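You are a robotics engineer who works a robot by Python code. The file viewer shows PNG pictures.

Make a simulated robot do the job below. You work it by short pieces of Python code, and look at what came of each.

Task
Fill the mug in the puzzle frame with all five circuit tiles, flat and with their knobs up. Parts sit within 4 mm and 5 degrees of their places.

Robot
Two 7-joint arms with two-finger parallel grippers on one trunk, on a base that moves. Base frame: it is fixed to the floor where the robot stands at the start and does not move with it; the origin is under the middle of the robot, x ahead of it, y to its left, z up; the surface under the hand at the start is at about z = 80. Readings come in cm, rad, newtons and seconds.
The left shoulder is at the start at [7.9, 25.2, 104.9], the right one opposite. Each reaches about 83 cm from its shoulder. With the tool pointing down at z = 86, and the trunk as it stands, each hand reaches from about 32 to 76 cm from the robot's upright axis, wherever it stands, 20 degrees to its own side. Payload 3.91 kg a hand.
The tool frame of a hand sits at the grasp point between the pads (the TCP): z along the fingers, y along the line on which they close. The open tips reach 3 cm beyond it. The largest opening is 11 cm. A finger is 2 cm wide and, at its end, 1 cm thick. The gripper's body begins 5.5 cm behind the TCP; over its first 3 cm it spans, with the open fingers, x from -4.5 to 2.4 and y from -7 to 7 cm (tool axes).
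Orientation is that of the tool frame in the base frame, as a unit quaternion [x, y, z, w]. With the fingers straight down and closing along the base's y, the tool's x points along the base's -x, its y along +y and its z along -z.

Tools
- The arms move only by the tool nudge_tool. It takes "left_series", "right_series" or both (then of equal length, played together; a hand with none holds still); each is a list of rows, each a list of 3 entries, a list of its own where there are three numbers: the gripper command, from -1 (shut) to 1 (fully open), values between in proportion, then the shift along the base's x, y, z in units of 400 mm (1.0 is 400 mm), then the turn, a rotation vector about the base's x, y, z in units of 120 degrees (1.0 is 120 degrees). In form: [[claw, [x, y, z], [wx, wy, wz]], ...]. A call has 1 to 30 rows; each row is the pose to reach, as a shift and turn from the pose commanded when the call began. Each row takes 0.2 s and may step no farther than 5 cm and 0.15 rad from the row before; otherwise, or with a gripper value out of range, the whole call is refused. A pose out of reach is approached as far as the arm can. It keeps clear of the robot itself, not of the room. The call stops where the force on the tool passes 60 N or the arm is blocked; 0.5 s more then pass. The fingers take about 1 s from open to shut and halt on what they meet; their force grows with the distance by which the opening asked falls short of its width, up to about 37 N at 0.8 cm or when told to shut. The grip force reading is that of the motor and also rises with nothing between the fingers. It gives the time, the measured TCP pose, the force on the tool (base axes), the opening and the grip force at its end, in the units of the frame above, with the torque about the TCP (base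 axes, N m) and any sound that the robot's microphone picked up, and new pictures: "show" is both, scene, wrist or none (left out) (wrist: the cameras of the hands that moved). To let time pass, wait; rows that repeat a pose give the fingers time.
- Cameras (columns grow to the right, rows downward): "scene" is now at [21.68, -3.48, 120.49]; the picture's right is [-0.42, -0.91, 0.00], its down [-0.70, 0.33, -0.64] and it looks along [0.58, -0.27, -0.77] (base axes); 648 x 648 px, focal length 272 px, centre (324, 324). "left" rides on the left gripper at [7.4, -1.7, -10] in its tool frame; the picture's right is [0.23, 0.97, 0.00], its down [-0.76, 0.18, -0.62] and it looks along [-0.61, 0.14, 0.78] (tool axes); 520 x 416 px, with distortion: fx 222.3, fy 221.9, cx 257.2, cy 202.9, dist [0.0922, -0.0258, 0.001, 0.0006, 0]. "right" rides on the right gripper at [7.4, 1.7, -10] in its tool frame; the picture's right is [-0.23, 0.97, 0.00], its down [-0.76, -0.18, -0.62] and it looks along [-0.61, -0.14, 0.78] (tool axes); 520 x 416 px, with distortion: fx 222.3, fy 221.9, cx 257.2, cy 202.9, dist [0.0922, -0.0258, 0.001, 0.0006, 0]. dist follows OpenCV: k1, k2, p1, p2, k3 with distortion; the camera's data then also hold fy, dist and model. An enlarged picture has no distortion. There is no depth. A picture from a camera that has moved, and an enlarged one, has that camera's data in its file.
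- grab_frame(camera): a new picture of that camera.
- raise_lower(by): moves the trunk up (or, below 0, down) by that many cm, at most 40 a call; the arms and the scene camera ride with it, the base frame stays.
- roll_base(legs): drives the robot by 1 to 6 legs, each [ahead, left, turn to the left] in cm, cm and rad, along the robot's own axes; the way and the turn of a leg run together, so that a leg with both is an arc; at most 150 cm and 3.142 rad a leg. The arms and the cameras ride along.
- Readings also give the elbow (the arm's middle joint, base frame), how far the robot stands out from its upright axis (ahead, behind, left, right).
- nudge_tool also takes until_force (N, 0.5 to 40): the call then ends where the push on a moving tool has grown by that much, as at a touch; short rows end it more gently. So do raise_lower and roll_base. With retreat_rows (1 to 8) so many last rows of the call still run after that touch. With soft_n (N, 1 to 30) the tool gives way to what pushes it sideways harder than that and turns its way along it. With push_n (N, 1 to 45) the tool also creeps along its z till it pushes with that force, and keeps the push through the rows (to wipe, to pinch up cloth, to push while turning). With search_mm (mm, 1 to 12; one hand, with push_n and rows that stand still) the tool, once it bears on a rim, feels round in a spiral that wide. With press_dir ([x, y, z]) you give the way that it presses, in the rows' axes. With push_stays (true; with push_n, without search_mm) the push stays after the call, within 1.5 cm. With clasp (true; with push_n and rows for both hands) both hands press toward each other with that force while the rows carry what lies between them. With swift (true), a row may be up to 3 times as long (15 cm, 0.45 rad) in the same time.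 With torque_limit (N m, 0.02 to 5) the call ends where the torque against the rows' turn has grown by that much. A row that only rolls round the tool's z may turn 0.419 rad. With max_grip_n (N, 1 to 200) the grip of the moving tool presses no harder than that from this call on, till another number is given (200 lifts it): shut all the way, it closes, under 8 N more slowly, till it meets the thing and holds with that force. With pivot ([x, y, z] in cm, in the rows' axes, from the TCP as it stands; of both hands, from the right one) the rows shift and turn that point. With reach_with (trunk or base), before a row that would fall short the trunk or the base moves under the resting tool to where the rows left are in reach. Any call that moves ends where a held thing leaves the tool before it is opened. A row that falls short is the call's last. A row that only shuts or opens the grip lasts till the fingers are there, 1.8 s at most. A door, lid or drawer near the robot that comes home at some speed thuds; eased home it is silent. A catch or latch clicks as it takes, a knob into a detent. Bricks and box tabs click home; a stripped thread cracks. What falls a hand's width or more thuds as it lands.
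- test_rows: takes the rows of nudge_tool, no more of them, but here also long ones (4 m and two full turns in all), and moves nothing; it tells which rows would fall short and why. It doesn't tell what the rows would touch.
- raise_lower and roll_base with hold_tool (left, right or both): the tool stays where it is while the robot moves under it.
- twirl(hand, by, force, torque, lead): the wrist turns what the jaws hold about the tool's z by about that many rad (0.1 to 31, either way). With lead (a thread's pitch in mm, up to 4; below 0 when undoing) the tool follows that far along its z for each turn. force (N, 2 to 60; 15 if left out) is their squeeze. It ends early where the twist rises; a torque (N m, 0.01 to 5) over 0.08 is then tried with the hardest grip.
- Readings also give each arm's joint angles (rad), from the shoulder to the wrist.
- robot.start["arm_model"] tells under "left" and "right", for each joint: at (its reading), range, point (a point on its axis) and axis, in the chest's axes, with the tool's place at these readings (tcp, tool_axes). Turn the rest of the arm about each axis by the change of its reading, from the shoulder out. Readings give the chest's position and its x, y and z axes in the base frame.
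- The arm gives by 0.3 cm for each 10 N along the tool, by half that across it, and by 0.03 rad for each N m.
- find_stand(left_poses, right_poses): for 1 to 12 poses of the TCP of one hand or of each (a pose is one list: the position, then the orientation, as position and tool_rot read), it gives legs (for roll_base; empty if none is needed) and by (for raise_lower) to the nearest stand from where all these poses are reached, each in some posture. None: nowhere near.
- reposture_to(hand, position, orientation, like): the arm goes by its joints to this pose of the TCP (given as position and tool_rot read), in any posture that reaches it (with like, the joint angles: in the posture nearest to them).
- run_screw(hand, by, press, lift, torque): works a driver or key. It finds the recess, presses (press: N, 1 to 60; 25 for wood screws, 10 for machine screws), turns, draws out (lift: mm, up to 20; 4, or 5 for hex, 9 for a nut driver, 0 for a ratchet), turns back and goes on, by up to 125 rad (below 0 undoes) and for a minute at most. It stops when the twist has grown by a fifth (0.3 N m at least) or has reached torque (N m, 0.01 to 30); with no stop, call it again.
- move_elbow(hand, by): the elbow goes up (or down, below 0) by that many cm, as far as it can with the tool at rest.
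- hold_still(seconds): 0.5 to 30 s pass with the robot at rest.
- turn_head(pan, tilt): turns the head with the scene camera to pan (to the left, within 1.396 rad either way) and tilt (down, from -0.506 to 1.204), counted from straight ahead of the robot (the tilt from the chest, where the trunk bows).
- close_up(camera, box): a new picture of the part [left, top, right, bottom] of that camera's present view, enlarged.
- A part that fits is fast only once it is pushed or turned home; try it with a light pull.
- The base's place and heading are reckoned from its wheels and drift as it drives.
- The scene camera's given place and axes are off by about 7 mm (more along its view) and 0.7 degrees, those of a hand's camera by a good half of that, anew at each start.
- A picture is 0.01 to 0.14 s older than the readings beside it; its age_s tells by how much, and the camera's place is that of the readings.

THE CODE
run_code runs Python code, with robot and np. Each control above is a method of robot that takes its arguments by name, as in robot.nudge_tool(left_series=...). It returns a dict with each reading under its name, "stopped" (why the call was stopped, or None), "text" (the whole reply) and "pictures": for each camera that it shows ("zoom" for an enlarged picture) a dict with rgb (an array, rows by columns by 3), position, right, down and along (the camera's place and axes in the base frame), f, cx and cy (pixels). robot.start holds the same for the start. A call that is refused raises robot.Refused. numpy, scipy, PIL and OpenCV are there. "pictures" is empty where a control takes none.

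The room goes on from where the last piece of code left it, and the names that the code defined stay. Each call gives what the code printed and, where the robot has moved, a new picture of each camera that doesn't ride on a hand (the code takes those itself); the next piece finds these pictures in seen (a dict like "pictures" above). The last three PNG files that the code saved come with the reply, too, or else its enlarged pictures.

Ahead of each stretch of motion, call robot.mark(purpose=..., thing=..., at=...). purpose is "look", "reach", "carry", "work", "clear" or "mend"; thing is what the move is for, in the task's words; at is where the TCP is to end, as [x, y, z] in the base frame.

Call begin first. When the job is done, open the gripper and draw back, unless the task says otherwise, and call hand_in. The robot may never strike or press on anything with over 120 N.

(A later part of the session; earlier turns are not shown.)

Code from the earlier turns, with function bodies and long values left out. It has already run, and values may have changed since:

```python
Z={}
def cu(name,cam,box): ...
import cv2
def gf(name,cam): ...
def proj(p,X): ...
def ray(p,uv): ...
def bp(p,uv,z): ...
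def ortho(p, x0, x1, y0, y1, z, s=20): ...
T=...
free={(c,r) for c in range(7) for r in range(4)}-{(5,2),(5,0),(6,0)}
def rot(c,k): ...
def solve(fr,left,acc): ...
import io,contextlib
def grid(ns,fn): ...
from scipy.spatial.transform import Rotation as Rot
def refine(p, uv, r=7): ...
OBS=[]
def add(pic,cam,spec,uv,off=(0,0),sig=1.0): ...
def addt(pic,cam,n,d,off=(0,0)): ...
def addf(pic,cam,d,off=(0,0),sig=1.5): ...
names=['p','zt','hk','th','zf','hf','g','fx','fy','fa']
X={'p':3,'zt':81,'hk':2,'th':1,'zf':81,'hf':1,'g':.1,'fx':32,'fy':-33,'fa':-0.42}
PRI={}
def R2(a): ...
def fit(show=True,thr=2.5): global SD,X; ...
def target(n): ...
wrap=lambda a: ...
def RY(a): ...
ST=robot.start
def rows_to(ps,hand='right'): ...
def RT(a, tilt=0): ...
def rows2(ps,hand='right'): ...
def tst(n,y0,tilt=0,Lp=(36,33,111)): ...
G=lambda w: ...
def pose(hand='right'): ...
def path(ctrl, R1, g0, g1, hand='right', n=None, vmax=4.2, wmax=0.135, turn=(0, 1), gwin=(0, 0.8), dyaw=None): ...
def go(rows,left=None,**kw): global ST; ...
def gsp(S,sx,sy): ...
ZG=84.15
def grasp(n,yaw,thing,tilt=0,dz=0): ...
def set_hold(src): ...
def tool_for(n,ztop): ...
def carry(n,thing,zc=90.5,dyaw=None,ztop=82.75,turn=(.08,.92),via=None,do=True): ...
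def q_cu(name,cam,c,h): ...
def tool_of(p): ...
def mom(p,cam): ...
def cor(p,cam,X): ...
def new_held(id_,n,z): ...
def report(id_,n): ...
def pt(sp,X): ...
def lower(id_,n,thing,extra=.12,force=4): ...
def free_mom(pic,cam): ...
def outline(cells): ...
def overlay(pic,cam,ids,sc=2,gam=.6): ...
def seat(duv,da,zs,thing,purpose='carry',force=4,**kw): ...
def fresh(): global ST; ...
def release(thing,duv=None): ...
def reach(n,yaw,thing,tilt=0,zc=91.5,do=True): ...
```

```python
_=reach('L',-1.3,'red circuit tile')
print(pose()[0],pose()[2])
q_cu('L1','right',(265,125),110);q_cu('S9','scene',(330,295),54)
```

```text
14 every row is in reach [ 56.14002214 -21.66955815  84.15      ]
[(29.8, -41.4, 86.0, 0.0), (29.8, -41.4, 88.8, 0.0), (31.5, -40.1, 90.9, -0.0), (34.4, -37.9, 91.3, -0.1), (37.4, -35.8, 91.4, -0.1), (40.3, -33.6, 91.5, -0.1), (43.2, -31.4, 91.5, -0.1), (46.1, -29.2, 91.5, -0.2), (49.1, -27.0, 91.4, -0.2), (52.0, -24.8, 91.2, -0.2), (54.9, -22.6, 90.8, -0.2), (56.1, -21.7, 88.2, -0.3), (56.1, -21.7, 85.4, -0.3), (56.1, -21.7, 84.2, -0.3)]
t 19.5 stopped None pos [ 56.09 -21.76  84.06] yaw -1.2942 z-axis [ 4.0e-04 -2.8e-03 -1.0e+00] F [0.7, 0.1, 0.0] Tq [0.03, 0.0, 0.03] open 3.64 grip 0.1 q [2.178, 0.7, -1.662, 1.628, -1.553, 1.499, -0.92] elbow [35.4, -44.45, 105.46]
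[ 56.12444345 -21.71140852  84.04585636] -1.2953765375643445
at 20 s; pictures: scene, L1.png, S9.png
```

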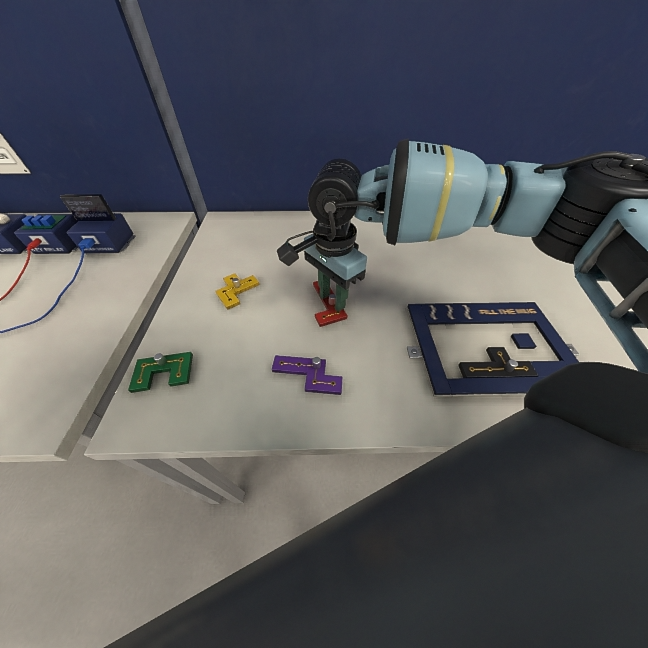

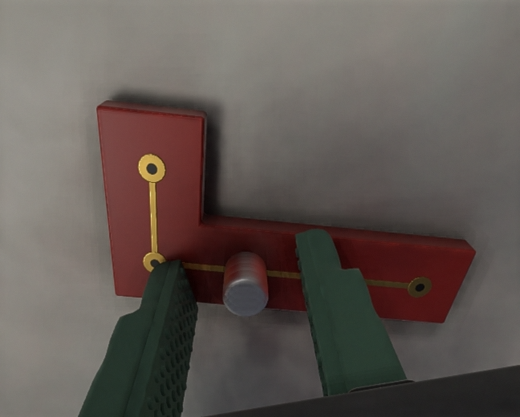

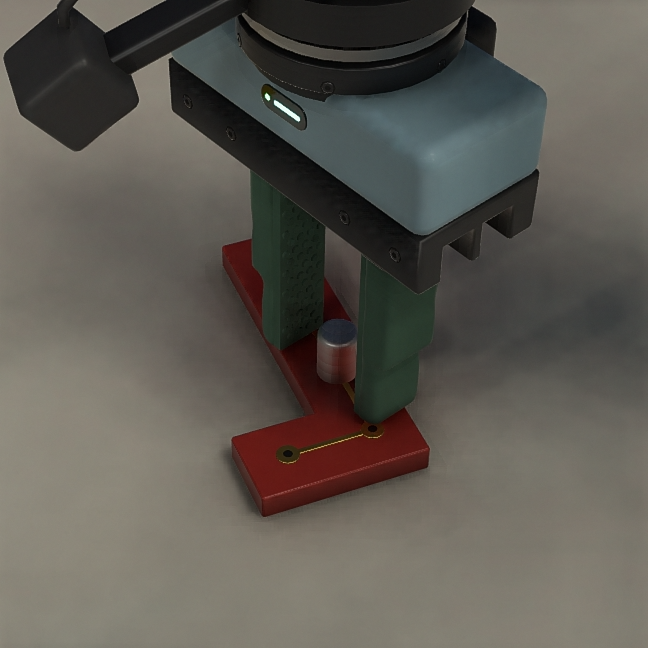

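```python
def shut(thing):
    robot.mark(purpose='reach',thing=thing,at=[float(v) for v in pose()[0]])
    go([[-1.,[0,0,0],[0,0,0]]],max_grip_n=15);fresh()
free_mom('L1','right')
addt('L1','right','L',{(-1,-1):(151.5,168),(0,2):(419,287),'k':(245.5,298)})
shut('red circuit tile')
q_cu('L2','right',(265,125),110);q_cu('L2a','right',(205,125),55);q_cu('L2b','right',(335,150),50);q_cu('S10','scene',(490,355),54)
grid(['L2','L2a','L2b'],'a.png')
```

```text
t 21.3 stopped None pos [ 56.09 -21.79  84.04] yaw -1.2942 z-axis [ 4.0e-04 -2.8e-03 -1.0e+00] F [0.3, 0.6, 0.1] Tq [0.03, 0.01, -0.03] open 1.29 grip 13.0 q [2.176, 0.702, -1.662, 1.628, -1.555, 1.499, -0.92] elbow [35.4, -44.45, 105.46]
left_mean force: [-0.14, -0.03, -0.07]
right_mean force: [-0.14, -0.03, -0.01]
a.png 417 520
at 21 s; pictures: scene, L2b.png, S10.png, a.png
```

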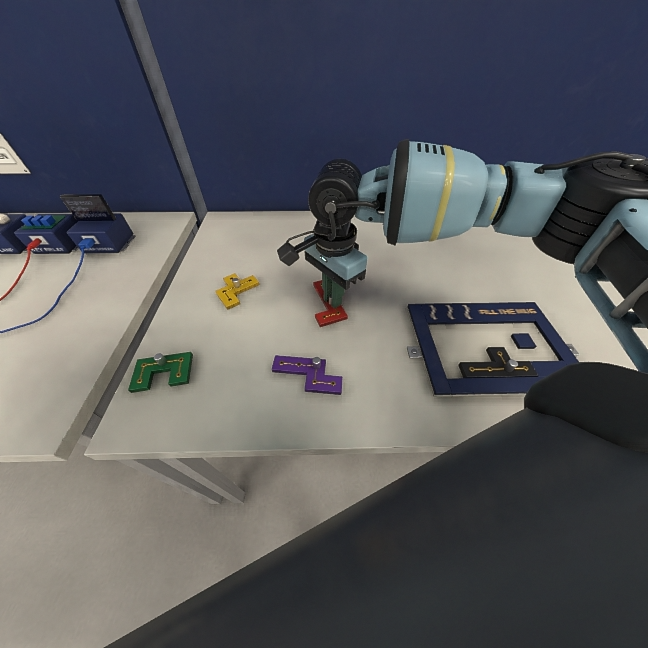

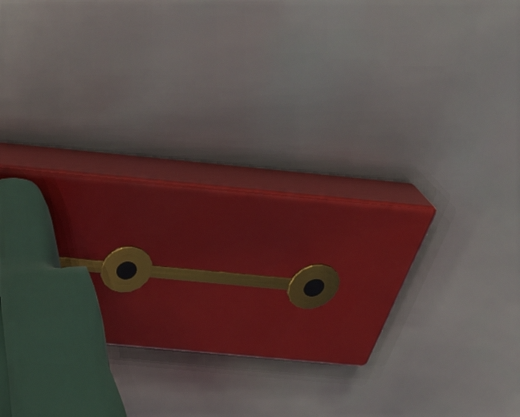

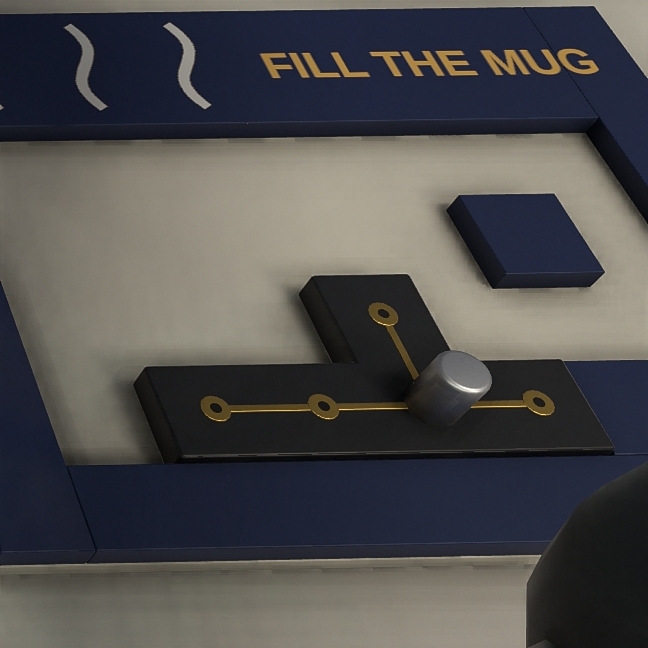

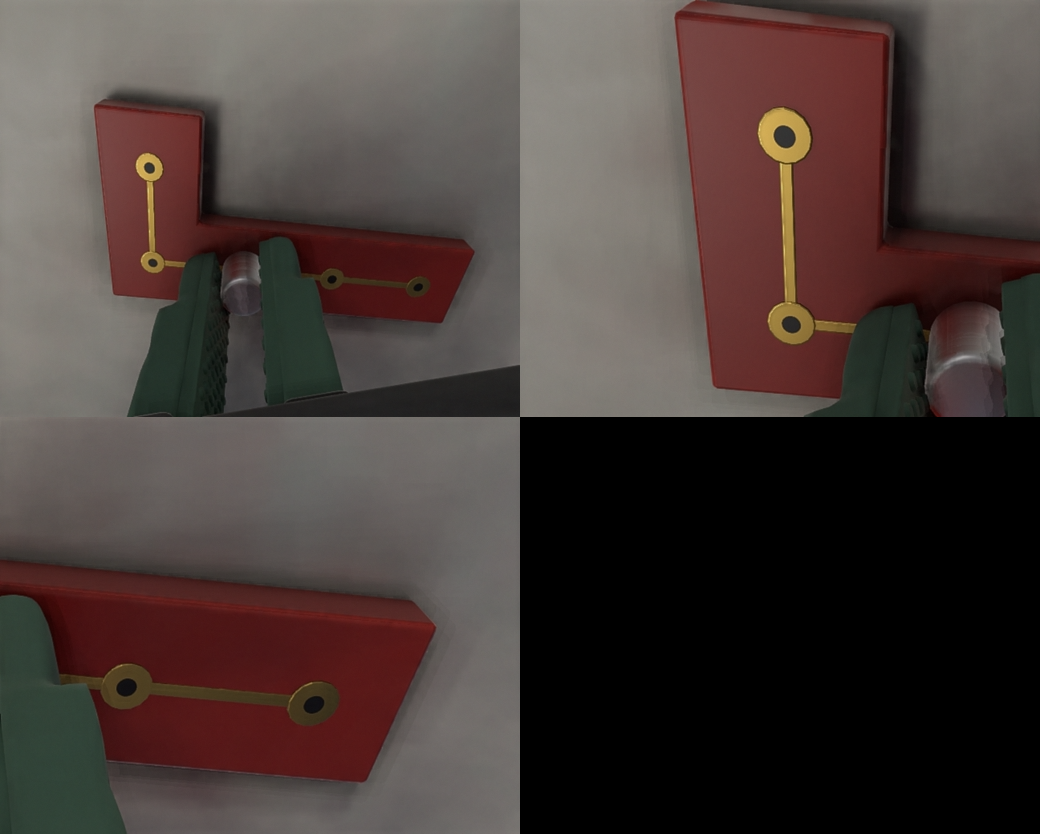

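```python
from scipy.ndimage import map_coordinates, gaussian_filter1d
import time
X.update(L2x=X['Lx'],L2y=X['Ly'],L2a=X['La'])
free_mom('L2a','right');free_mom('S10','scene')
addt('L2a','right','L2',{(-1,-1):(784.5,136.5),(0,-1):(791,324.5)},(520,0))
addt('L2b','right','L2',{(0,1):(126.5,270),(0,2):(314,287.5)})
def new_placed(id_,n):
    t,a=target(n);X.update({id_+'x':t[0],id_+'y':t[1],id_+'a':a});PLACED[id_]=n
PLACED={}
new_placed('Yp','Y')
addt('S10','scene','Yp',{(-2,0):(216,408),(-1,0):(323.5,406),(0,1):(383.5,314),(1,0):(539,403),'k':(465,371)})
X.update(g2=0.,ins2=.06,bev=.03,bevf=.02);PRI.update(bev=(.03,.03),bevf=(.02,.02),p=(3,.002))
def pt(sp,X):
    k=sp[0]
    if k in 'fF':
        _,c,r,a,b,h=sp
        xy=np.array([X['fx'],X['fy']])+R2(X['fa'])@(np.array([c,r])*X['p']+np.array([a,b])*X['g' if k=='f' else 'g2'])
        return np.array([xy[0],xy[1],X['zf']-(X['hf'] if h=='b' else (X['bevf'] if k=='F' else 0))])
    n=sp[1]
    if k=='t': u,v=sp[2]*X['p'],sp[3]*X['p'];dz={'t':0,'k':X['hk'],'b':-X['th']}[sp[4]]
    elif k=='c': u,v=sp[2]*X['p']-sp[4]*X['ins'],sp[3]*X['p']-sp[5]*X['ins'];dz=0
    elif k=='C': u,v=sp[2]*X['p']-sp[4]*X['ins2'],sp[3]*X['p']-sp[5]*X['ins2'];dz=-X['bev'] if sp[6]=='t' else -X['th']+X['bev']
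    c,s_=np.cos(X[n+'a']),np.sin(X[n+'a'])
    z=X['zf']-X['hf']+X['th'] if n in PLACED else X['zt']+X.get(n+'dz',0)
    return np.array([X[n+'x']+c*u-s_*v,X[n+'y']+s_*u+c*v,z+dz+X.get(n+'tu',0)*u+X.get(n+'tv',0)*v])
LINES=[]
def find_edges(pic,cam,id_=None,win=.14,keep=True,draw=None):
    p=Z[pic];c=cor(p,cam,X);im=p['rgb'].astype(float);H,W=im.shape[:2];out=[]
    loops=outline(free) if id_ is None else outline(T[id_[0]])
    for lp in loops:
        for (q0,s0),(q1,s1) in zip(lp,lp[1:]+lp[:1]):
            mk=(lambda q,s,h:('F',*q,*s,h)) if id_ is None else (lambda q,s,h:('C',id_,*q,*s,h))
            A,B=pt(mk(q0,s0,'t'),X),pt(mk(q1,s1,'t'),X);e=(B-A)/np.linalg.norm(B-A)
            nrm=np.array([e[1],-e[0],0])*(-1 if id_ is None else 1)   # from the solid into the free side
            h='b' if (c['position']-A)@nrm>0 else 't'
            sa,sb=mk(q0,s0,h),mk(q1,s1,h);A,B=pt(sa,X),pt(sb,X);L=np.linalg.norm(B-A)
            pts=[]
            for t in np.arange(.25,L-.25,.12):
                M=A+e*t
                if (M-c['position'])@c['along']<3: continue
                u0,u1,u2=proj(c,[M,M+e*.1,M+nrm*.1]);d=(u1-u0)/np.linalg.norm(u1-u0);nn=np.array([-d[1],d[0]]);sc=(u2-u0)@nn/.1
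                nn*=np.sign(sc);w=max(4,abs(sc)*win)
                if not(w+5<u0[0]<W-w-5 and w+5<u0[1]<H-w-5): continue
                ss=np.arange(-w-4,w+4.01,.25);Q=u0+ss[:,None]*nn
                pr=np.stack([np.mean([map_coordinates(im[...,j],[Q[:,1]+o*d[1],Q[:,0]+o*d[0]],order=1) for o in(-1,0,1)],0) for j in range(3)],1)
                sig=pr[:,0]+pr[:,1] if id_ is None else pr.min(1)*2
                gr=gaussian_filter1d(np.log(sig+25),3,order=1);gr[:16]=0;gr[-16:]=0;i=gr.argmax()
                a,b=pr[i-12],pr[i+12]
                grey=(b.max()-b.min())<.28*b.max() and b.mean()>42
                if id_ is None: solid=a[2]>=a[1]-1 and a[0]<.62*b[0] and a[1]<.66*b[1]
                else: solid=a.min()<.62*b.min() and (id_[0]=='U' or not(a[1]>a[0]*1.25 and a[1]>a[2]*1.1))
                if not(grey and solid): continue
                half=(sig[i-10]+sig[i+10])/2;seg=sig[i-10:i+11];j=np.argmax(seg>=half)
                if j==0: continue
                sx=ss[i-10+j-1]+.25*(half-seg[j-1])/(seg[j]-seg[j-1])
                pts.append((t,sx,*(u0+sx*nn),*u0,*nn))
            if len(pts)<6: continue
            pts=np.array(pts);m=np.abs(pts[:,1]-np.median(pts[:,1]))<2.5
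            for _ in range(3):
                if m.sum()<6: break
                co=np.polyfit(pts[m,0],pts[m,1],1);m=np.abs(pts[:,1]-np.polyval(co,pts[:,0]))<.7
            if m.sum()<6 or m.mean()<.5: continue
            for r_ in pts[m][[0,-1]]:
                uv=r_[4:6]+np.polyval(co,r_[0])*r_[6:8];out.append((p,cam,sa,sb,uv,1.0,pic,r_[0]/L))
            if draw is not None:
                for r_ in pts[m]: cv2.circle(draw,(int(round(r_[2])),int(round(r_[3]))),1,(255,0,255),-1)
    if keep: LINES.extend(out)
    return out
def fit(show=True,thr=2.5,only=None):
    global X,SD
    ks=[k for k in X if only is None or only(k)]
    from scipy.sparse import lil_matrix
    items=[('p',o) for o in OBS]+[('l',o) for o in LINES]
    class Spy(dict):
        def __getitem__(s,k): s.used.add(k);return dict.__getitem__(s,k)
        def get(s,k,d=None): s.used.add(k);return dict.get(s,k,d)
    def one(kind,o,D,cc):
        if id(o[0]) not in cc: cc[id(o[0])]=cor(o[0],o[1],D)
        c=cc[id(o[0])]
        if kind=='p': return (proj(c,pt(o[2],D))[0]-o[3])/o[4]
        A,B=pt(o[2],D),pt(o[3],D);M=A+(B-A)*o[7];a,b=proj(c,[M,M+(B-A)*.02]);d=(b-a)/np.linalg.norm(b-a);w=o[4]-a
        return np.array([(d[0]*w[1]-d[1]*w[0])/o[5]])
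    dep={k:[] for k in ks};act=[]
    for kind,o in items:
        S=Spy(X);S.used=set();one(kind,o,S,{});u=[k for k in S.used if k in dep]
        if u:
            for k in u: dep[k].append(len(act))
            act.append((kind,o))
    D=dict(X)
    for it in range(6):
        cc={};E=[one(k,o,D,cc) for k,o in act];off=np.r_[0,np.cumsum([len(e) for e in E])];e=np.concatenate(E)
        J=np.zeros((len(e),len(ks)))
        for j,k in enumerate(ks):
            D[k]+=1e-5;cc={}
            for i in dep[k]: J[off[i]:off[i+1],j]=(one(*act[i],D,cc)-E[i])/1e-5
            D[k]-=1e-5
        w=(1+(e/1.5)**2)**-(.25 if it<2 else .5);Jw=J*w[:,None];Hs=Jw.T@Jw;gr=Jw.T@(e*w)
        for j,k in enumerate(ks):
            m,s_=PRI.get(k,(D[k],100));Hs[j,j]+=1/s_**2;gr[j]+=(D[k]-m)/s_**2
        dx=-np.linalg.solve(Hs,gr)
        for k,v in zip(ks,dx): D[k]=float(D[k]+v)
    X=D;SD=dict(zip(ks,np.sqrt(np.diag(np.linalg.inv(Hs)))))
    print('n',len(e),'rms %.2f'%np.sqrt((e**2).mean()))
    for (k,o),ee in zip(act,E):
        if np.abs(ee).max()>thr: print(o[5] if k=='p' else o[6],o[2],ee.round(1))
    if show: print('; '.join(f'{k} {X[k]:.3f}±{SD[k]:.3f}' for k in names+['g2','ins','ins2','bev','bevf']+['right%d'%i for i in range(6)] if k in SD))
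t0=time.time();fit();print(time.time()-t0)
vis={}
for pic,cam in [('Sfr1','scene'),('Sfr2','scene'),('Rf1','right'),('Rf2','right'),('Rf3','right'),('Rf4','right'),('Y5a','right'),('Y6a','right'),('Y7a','right'),('Y6c','right'),('Y5c','right'),('S10','scene')]:
    vis[pic]=Z[pic]['rgb'].copy();print(pic,len(find_edges(pic,cam,draw=vis[pic])),end=' ')
for pic,cam,i in [('L2a','right','L2'),('L2b','right','L2'),('L1','right','L'),('Y2b','right','Y2'),('Y1','right','Y'),('LN','left','N'),('LL','left','L'),('LU','left','U'),('LF','left','F'),('SU','scene','U'),('SN','scene','N'),('SL','scene','L'),('SF','scene','F'),('SY','scene','Y'),('RL','right','L'),('RY','right','Y')]:
    vis[pic]=Z[pic]['rgb'].copy();print(pic,len(find_edges(pic,cam,i,draw=vis[pic])),end=' ')
fit()
for k_ in vis: Z['v'+k_]={'rgb':vis[k_]}
grid(['vSfr1','vSfr2','vS10','vSN'],'a.png');grid(['vRf1','vY6a','vL2a','vY2b'],'b.png')
```

```text
n 352 rms 0.39
p 3.000±0.002; zt 80.859±0.203; hk 1.699±0.018; th 0.977±0.104; zf 81.203±0.203; hf 0.739±0.021; g 0.023±0.006; fx 33.323±0.085; fy -32.771±0.083; fa -1.983±0.002; g2 0.000±100.000; ins 0.083±0.011; ins2 0.060±100.000; bev 0.030±0.030; bevf 0.020±0.020; right0 0.143±0.084; right1 0.450±0.144; right2 0.494±0.164; right3 0.001±0.002; right4 -0.003±0.002; right5 -0.000±0.002
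1.656358242034912
Sfr1 6 Sfr2 16 Rf1 14 Rf2 12 Rf3 4 Rf4 4 Y5a 4 Y6a 4 Y7a 4 Y6c 0 Y5c 0 S10 18 L2a 6 L2b 6 L1 8 Y2b 12 Y1 8 LN 14 LL 12 LU 12 LF 16 SU 12 SN 16 SL 10 SF 16 SY 16 RL 12 RY 16 n 630 rms 0.53
S10 ('F', -0.5, -0.5, -1, -1, 't') [-5.1]
S10 ('F', -0.5, -0.5, -1, -1, 't') [-5.3]
RL ('C', 'L', 0.5, -1.5, 1, -1, 'b') [-3.1]
RL ('C', 'L', 0.5, -1.5, 1, -1, 'b') [-2.9]
p 3.000±0.002; zt 80.884±0.200; hk 1.696±0.018; th 1.069±0.018; zf 81.220±0.200; hf 0.745±0.016; g 0.020±0.005; fx 33.358±0.080; fy -32.751±0.080; fa -1.983±0.002; g2 0.008±0.007; ins 0.084±0.011; ins2 0.072±0.006; bev 0.071±0.012; bevf 0.012±0.015; right0 0.141±0.079; right1 0.429±0.141; right2 0.489±0.162; right3 -0.001±0.002; right4 -0.002±0.002; right5 0.001±0.002
a.png 648 648
b.png 417 520
at 21 s; pictures: a.png, b.png
```

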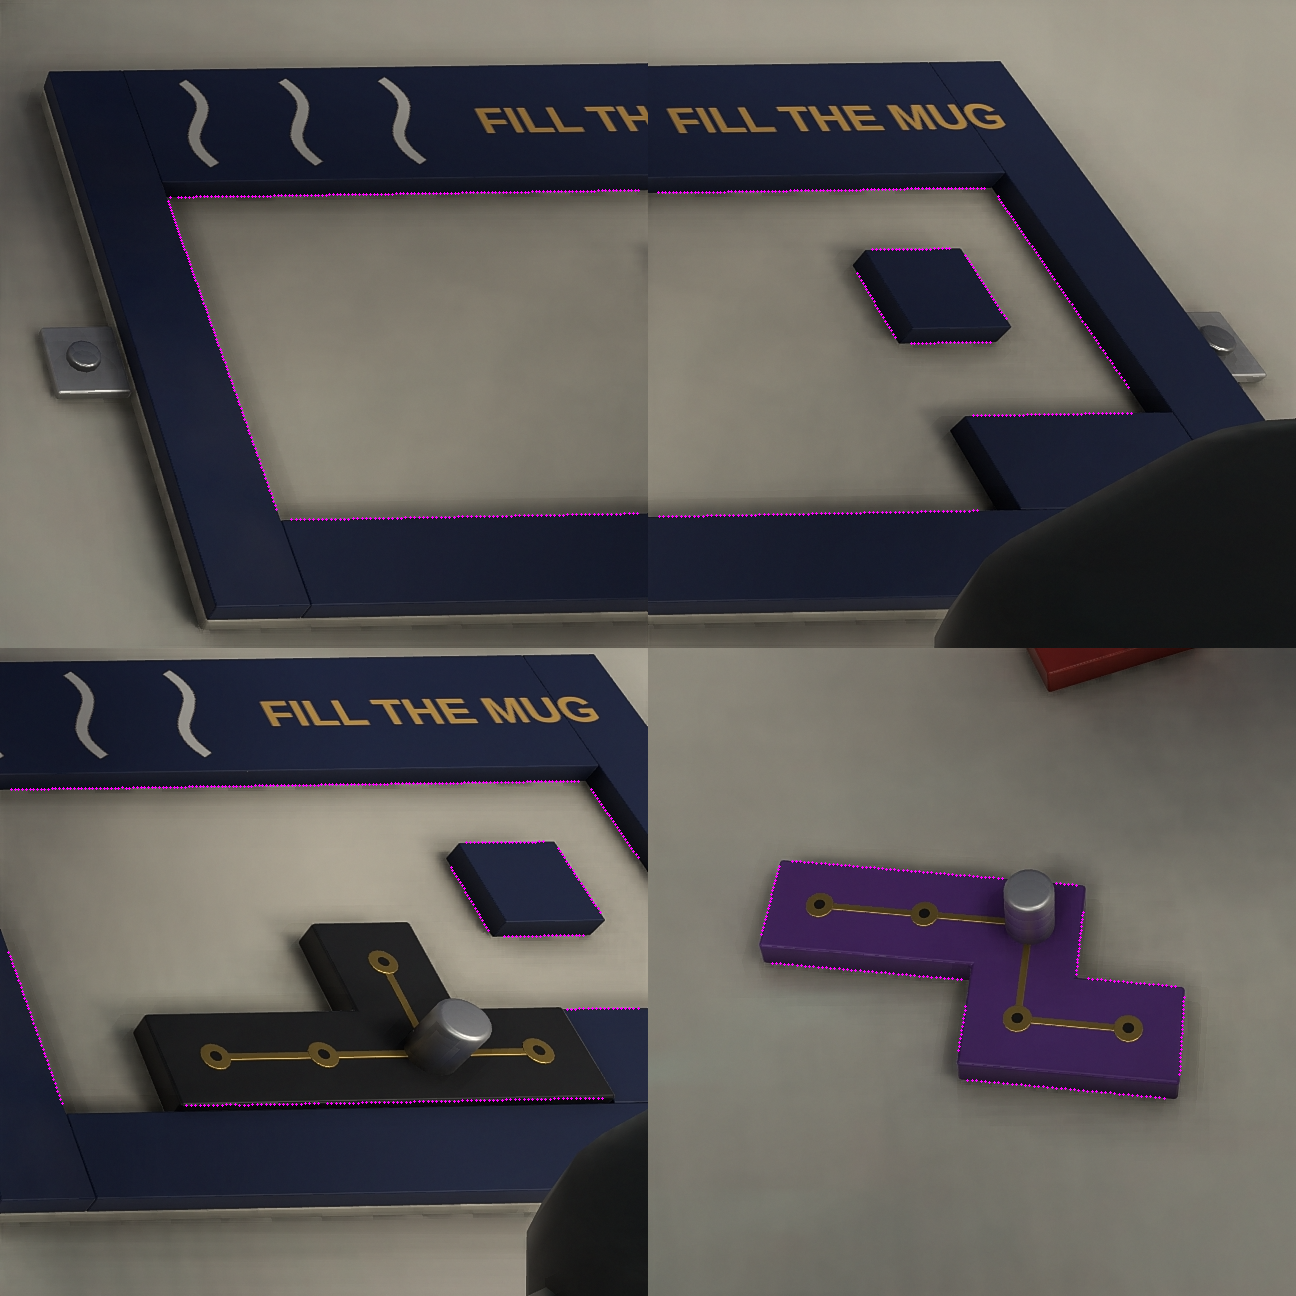

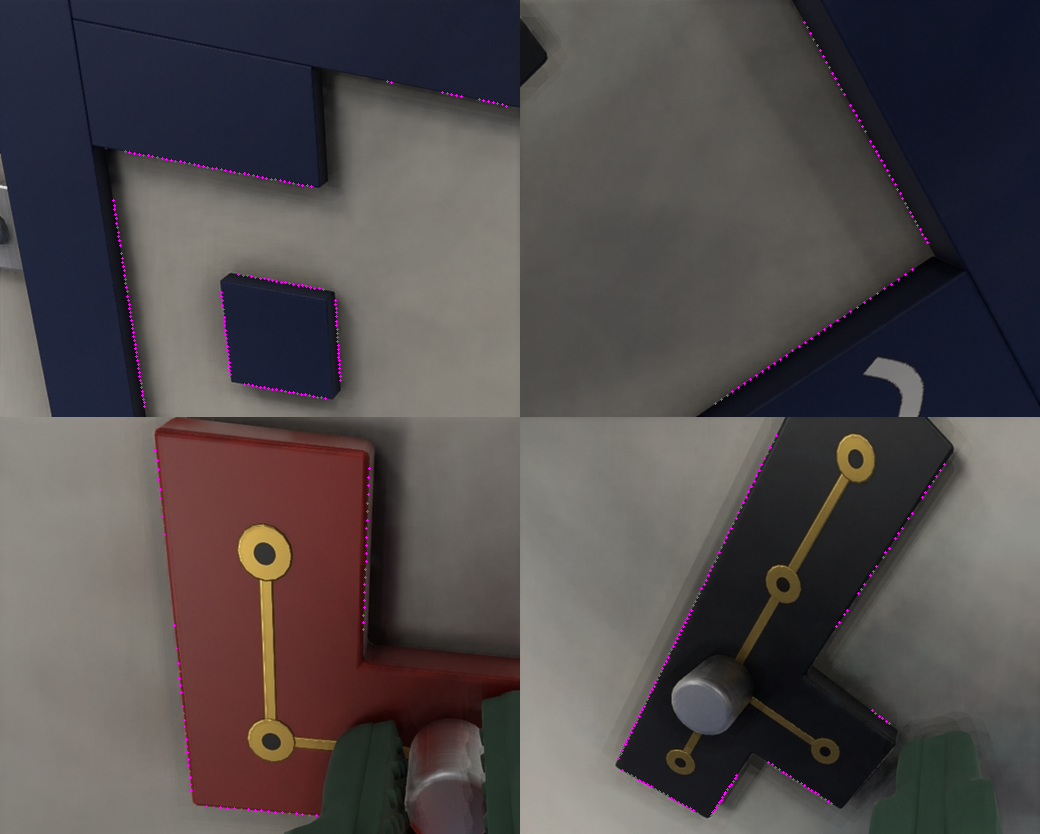

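```python
LINES[:]=[l for l in LINES if not((l[6]=='S10' and l[2][1:3]==(-.5,-.5)) or (l[6]=='RL' and l[2][2:4]==(.5,-1.5)))]
fit(False);report('Yp','Y')
def use_fit_pose(pic):
    global ST
    D=dict(X);D.update({'right%d'%i:0. for i in range(6)})
    a,R=tool_of(cor(Z[pic],'right',D));ST=dict(ST);print('reading',np.round(ST['right_position'],2),'fit',a.round(2))
    ST['right_position']=a;ST['right_tool_rot']=R.as_quat();ST['fused']=True
use_fit_pose('L2a');set_hold('L2')
carry('L','red circuit tile',ztop=X['zf']+X['th']+.45)
fresh();print(pose()[0]);gf('R8','right');q_cu('S11','scene',(505,335),54)
```

```text
n 626 rms 0.40
need xy [ 0.039 -0.022] in frame axes [0.004 0.045] yaw 0.0021 top above frame top -0.34 tilt None None
reading [ 56.12 -21.73  84.03] fit [ 56.15 -21.68  84.01]
tile in tool [0.056 0.015 3.125]
13 every row is in reach [ 35.63681139 -50.11782491  85.86342489]
[(56.0, -21.8, 85.2, 0.0), (55.2, -23.0, 87.4, 0.0), (53.4, -25.5, 89.0, 0.2), (51.4, -28.3, 89.8, 0.3), (49.3, -31.2, 90.3, 0.4), (47.2, -34.0, 90.5, 0.5), (45.2, -36.9, 90.5, 0.7), (43.1, -39.8, 90.4, 0.8), (41.1, -42.6, 90.2, 0.9), (39.0, -45.4, 89.7, 1.1), (37.0, -48.2, 88.7, 1.2), (35.8, -49.9, 87.0, 1.2), (35.6, -50.1, 85.9, 1.2)]
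t 24.4 stopped None pos [ 35.62 -50.18  85.86] yaw -0.0840 z-axis [ 4.e-03 -2.e-04 -1.e+00] F [0.2, -1.0, -0.6] Tq [0.01, -0.01, -0.01] open 1.29 grip 12.1 q [2.182, 1.726, -1.592, 2.1, -1.571, 1.578, -2.683] elbow [5.78, -58.41, 104.8]
[ 35.57189147 -50.13230741  85.83176345]
R8 {'position': array([ 28.26, -47.77,  95.78]), 'right': array([3.070e-01, 9.518e-01, 8.000e-04]), 'down': array([ 0.7427, -0.2401,  0.6251]), 'along': array([ 0.5952, -0.1913, -0.7805]), 'f': 222.3, 'cx': 257.2, 'cy': 202.9, 'fy': 221.9, 'dist': array([ 0.0922, -0.0258,  0.001 ,  0.0006,  0.    ]), 'model': 'radial', 'age_s': 0.02}
at 24 s; pictures: scene, R8.png, S11.png
```

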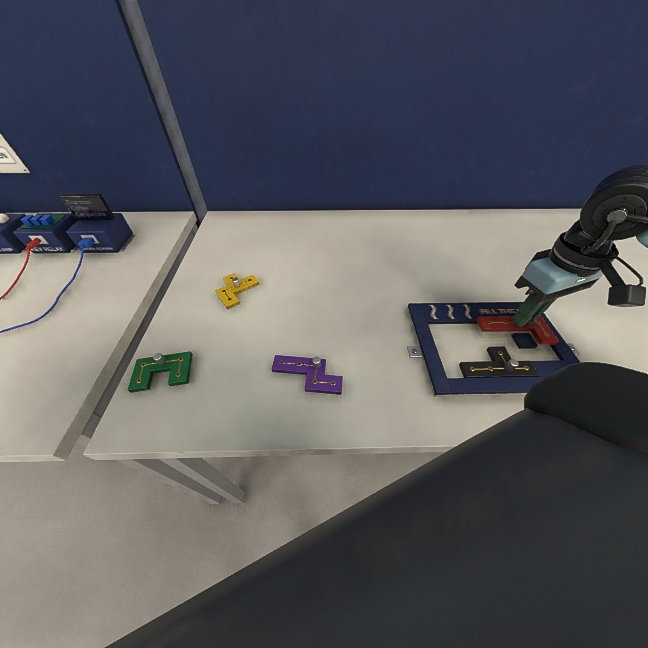

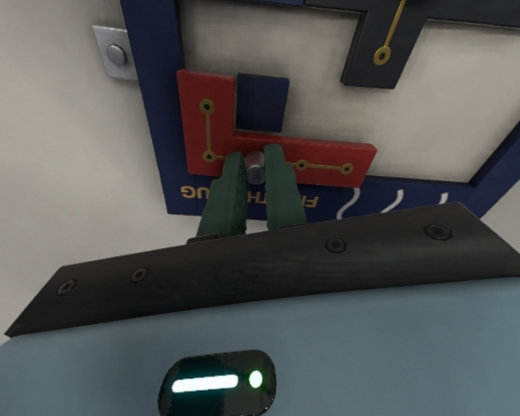

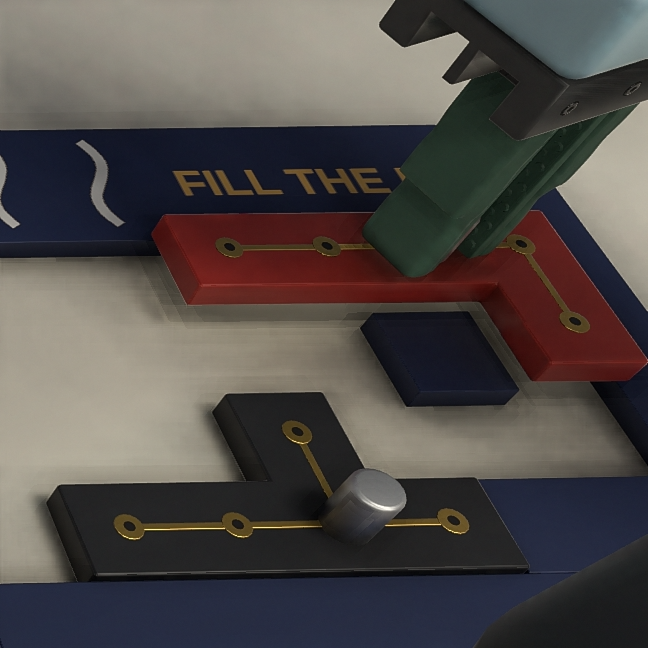

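```python
def find_pad(pic,cam,id_,cell,rad=.45):
    p=Z[pic];c=cor(p,cam,X);M=pt(('t',id_,*cell,'t'),X);H,W=p['rgb'].shape[:2]
    if (M-c['position'])@c['along']<3: return None
    st=.0125;g=np.arange(-1,1.001,st);A,B=np.meshgrid(g,g)
    uv=proj(c,np.stack([M[0]+A.ravel(),M[1]+B.ravel(),np.full(A.size,M[2])],1))
    u0=proj(c,M)[0]
    if not(12<u0[0]<W-12 and 12<u0[1]<H-12): return None
    im=cv2.remap(p['rgb'],uv[:,0].reshape(A.shape).astype(np.float32),uv[:,1].reshape(A.shape).astype(np.float32),cv2.INTER_CUBIC,borderMode=cv2.BORDER_REPLICATE).astype(np.float32)
    f=im[...,0]+im[...,1]-1.2*im[...,2]
    gg=np.arange(-.3,.3001,st);r=np.hypot(*np.meshgrid(gg,gg));tm=np.clip((r-.155)/.05+.5,0,1).astype(np.float32);mk=(r<=.3).astype(np.float32)
    sc=cv2.matchTemplate(f,tm,cv2.TM_CCOEFF_NORMED,mask=mk);sc=np.nan_to_num(sc,nan=0,posinf=0,neginf=0);h=len(gg)//2
    a,b=A[h:-h,h:-h],B[h:-h,h:-h];sc[np.hypot(a,b)>rad]=0
    i=np.unravel_index(sc.argmax(),sc.shape)
    if sc[i]<.8: return None
    patch=f[i[0]:i[0]+len(gg),i[1]:i[1]+len(gg)]
    if patch[(r>.2)&(r<.3)].mean()-patch[r<.1].mean()<18: return None
    w=np.clip(sc-(sc[i]-.06),0,None)*(np.hypot(a-a[i],b-b[i])<.08)
    return proj(c,[M[0]+(a*w).sum()/w.sum(),M[1]+(b*w).sum()/w.sum(),M[2]])[0]
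def auto(pics,ids,newids,edges_for=(),fn='a.png',frame=True):
    ms=set()
    for pic,cam in pics:
        m=mom(Z[pic],cam)
        if m+'0' not in X: free_mom(pic,cam)
        ms.add(m)
    only=lambda k:any(k.startswith(m) for m in ms) or any(k[:2]==i for i in newids)
    nm={p for p,c in pics}
    for it in range(3):
        OBS[:]=[o for o in OBS if not(o[5] in nm and o[4]==.999)];LINES[:]=[l for l in LINES if l[6] not in nm]
        for pic,cam in pics:
            d=Z[pic]['rgb'].copy();Z['v'+pic]={'rgb':d}
            for id_ in ids:
                for cell in T[id_[0]][1:]:
                    uv=find_pad(pic,cam,id_,cell,.45 if it==0 else .2)
                    if uv is not None:
                        add(pic,cam,('t',id_,*cell,'t'),uv,sig=.999);cv2.drawMarker(d,(int(round(uv[0])),int(round(uv[1]))),(0,255,255),0,7)
            if it>0 or len(ids)==len(newids):
                if frame: find_edges(pic,cam,None,win=.25 if it==0 else .1,draw=d)
                for id_ in edges_for:
                    if it>0: find_edges(pic,cam,id_,win=.08,draw=d)
        if it<2:
            with contextlib.redirect_stdout(io.StringIO()): fit(False,only=only)
        else: fit(False,only=only)
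    grid(['v'+p for p,c in pics if c=='right'],fn)
    if any(c=='scene' for p,c in pics): grid(['v'+p for p,c in pics if c=='scene'],'s_'+fn)
q_cu('Lh1','right',(240,65),65);q_cu('Lh2','right',(380,65),65);q_cu('Lh3','right',(250,150),55);q_cu('Lh4','right',(410,145),70);q_cu('S11b','scene',(455,350),54)
new_held('Lh','L',X['zf']+X['th']+.45)
auto([('Lh1','right'),('Lh2','right'),('Lh3','right'),('Lh4','right'),('S11','scene'),('S11b','scene')],['Lh','Yp'],['Lh'],['Lh'])
report('Lh','L');print(SD['Lhx'],SD['Lhy'],SD['Lhdz'],SD['Lha'])
```

```text
n 98 rms 1.21
Lh2 ('t', 'Yp', 0, 1, 't') [ 4.6 -2.8]
S11 ('F', -0.5, -0.5, -1, -1, 't') [-5.]
S11 ('F', -0.5, -0.5, -1, -1, 't') [-4.9]
S11b ('F', -0.5, -0.5, -1, -1, 't') [-5.3]
S11b ('F', -0.5, -0.5, -1, -1, 't') [-4.6]
a.png 417 520
s_a.png 648 648
need xy [ 0.069 -0.003] in frame axes [-0.025  0.064] yaw 0.0029 top above frame top 1.46 tilt 0.005256705192192825 0.0012074659680285983
0.010192354229511993 0.010155884185616646 0.01886694635858301 0.0020321342523192372
at 24 s; pictures: S11b.png, a.png, s_a.png
```

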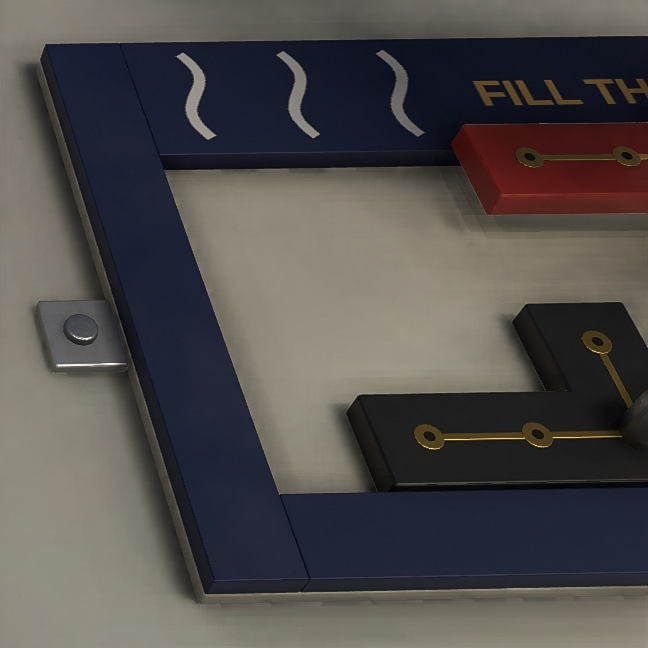

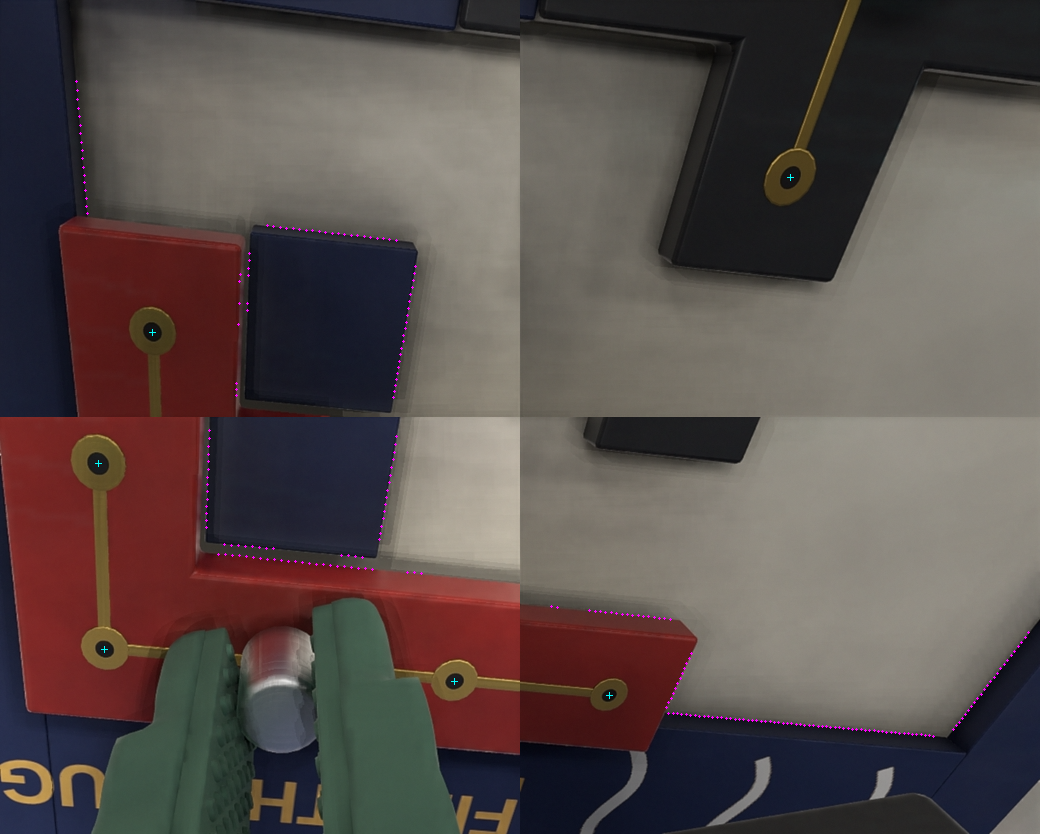

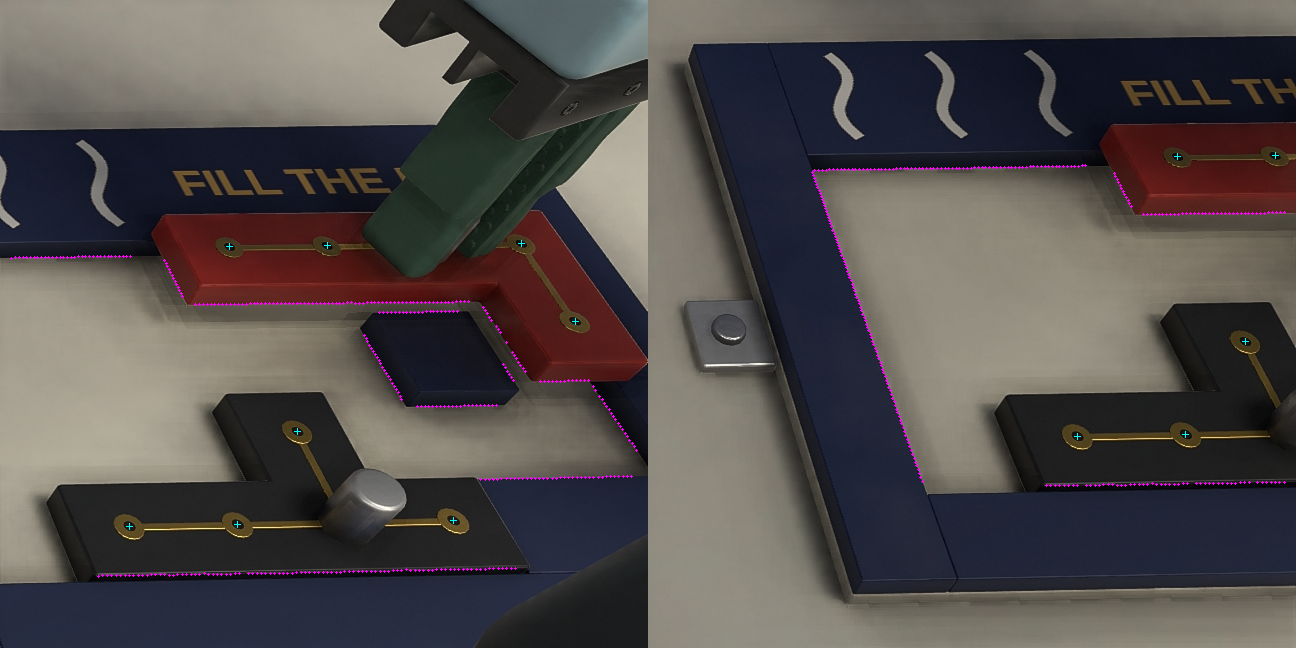

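```python
X['zp']=0.;PRI['zp']=(0,.1)
_ptA=pt
def pt(sp,X):
    w=_ptA(sp,X)
    if sp[0] not in 'fF' and sp[1] in PLACED: w[2]+=X['zp']
    return w
def clean(thr=3):
    keep=[]
    for o in LINES:
        c=cor(o[0],o[1],X);A,B=pt(o[2],X),pt(o[3],X);M=A+(B-A)*o[7];a,b=proj(c,[M,M+(B-A)*.02]);d=(b-a)/np.linalg.norm(b-a);w=o[4]-a
        if abs(d[0]*w[1]-d[1]*w[0])<thr: keep.append(o)
    LINES[:]=keep
clean();fit();print(X['zp']);report('Lh','L');report('Yp','Y');report('Yi','Y');report('Yj','Y')
```

```text
n 720 rms 0.40
p 3.000±0.002; zt 80.888±0.200; hk 1.694±0.018; th 1.074±0.015; zf 81.225±0.200; hf 0.743±0.014; g 0.020±0.005; fx 33.349±0.073; fy -32.755±0.073; fa -1.983±0.002; g2 0.007±0.005; ins 0.084±0.011; ins2 0.073±0.005; bev 0.072±0.012; bevf 0.013±0.014; right0 0.134±0.073; right1 0.434±0.138; right2 0.492±0.161; right3 -0.001±0.002; right4 -0.002±0.002; right5 0.001±0.002
-0.05720049929353707
need xy [0.064 0.   ] in frame axes [-0.026  0.058] yaw 0.0029 top above frame top 1.45 tilt 0.004353314061982529 0.0016698653524108644
need xy [0.012 0.037] in frame axes [-0.039 -0.004] yaw 0.0008 top above frame top -0.34 tilt None None
need xy [-0.11   0.096] in frame axes [-0.044 -0.14 ] yaw 0.0026 top above frame top 0.96 tilt -0.0003712603647020326 0.0002511005719307263
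need xy [-0.039 -0.03 ] in frame axes [ 0.043 -0.024] yaw -0.0006 top above frame top 0.26 tilt 0.002813147847448878 -0.001087238542290077
at 24 s; pictures: none, as the robot has not moved
```

```python
def place(id_,n,thing,bias=(0,0),purpose='carry'):
    d,da=report(id_,n);duv=R2(-X['fa'])@d+bias
    h=X['zt']+X[id_+'dz']-(X['zf']+.27)
    zs=[z for z in [h-1.05,h-.85,h-.68,h-.46,h-.22,h,h+.16] if z>-.06]
    if zs[0]>.25: zs=[.15]+zs
    seat(duv,da,zs,thing,purpose);print('to floor was',round(h,2))
place('Lh','L','red circuit tile')
def shots_L(tag):
    q_cu(tag+'1','right',(240,65),65);q_cu(tag+'2','right',(380,65),65);q_cu(tag+'3','right',(250,150),55);q_cu(tag+'4','right',(410,145),70);q_cu(tag+'S','scene',(505,335),54);q_cu(tag+'T','scene',(455,350),54)
    return [(tag+k,'right') for k in '1234']+[(tag+k,'scene') for k in 'ST']
pics=shots_L('Li')
grid([p for p,c in pics[:4]],'a.png');grid(['LiS'],'b.png')
```

```text
need xy [0.064 0.   ] in frame axes [-0.026  0.058] yaw 0.0029 top above frame top 1.45 tilt 0.004353314061982529 0.0016698653524108644
t 25.9 stopped stopped in row 5 (right hand): the force on the tool changed by as much as was asked; the commanded pose now lies on the row's line, as far along as the tool got pos [ 35.49 -50.1   85.38] yaw -0.0760 z-axis [ 4.e-03 -2.e-04 -1.e+00] F [-1.0, 0.6, -1.3] Tq [0.02, 0.02, -0.01] open 1.29 grip 12.7 q [2.169, 1.723, -1.597, 2.096, -1.578, 1.564, -2.691] elbow [5.75, -58.67, 104.5]
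went [-0.03 -0.  ] -0.44
to floor was 1.18
a.png 417 520
b.png 648 648
at 26 s; pictures: scene, LiT.png, a.png, b.png
```

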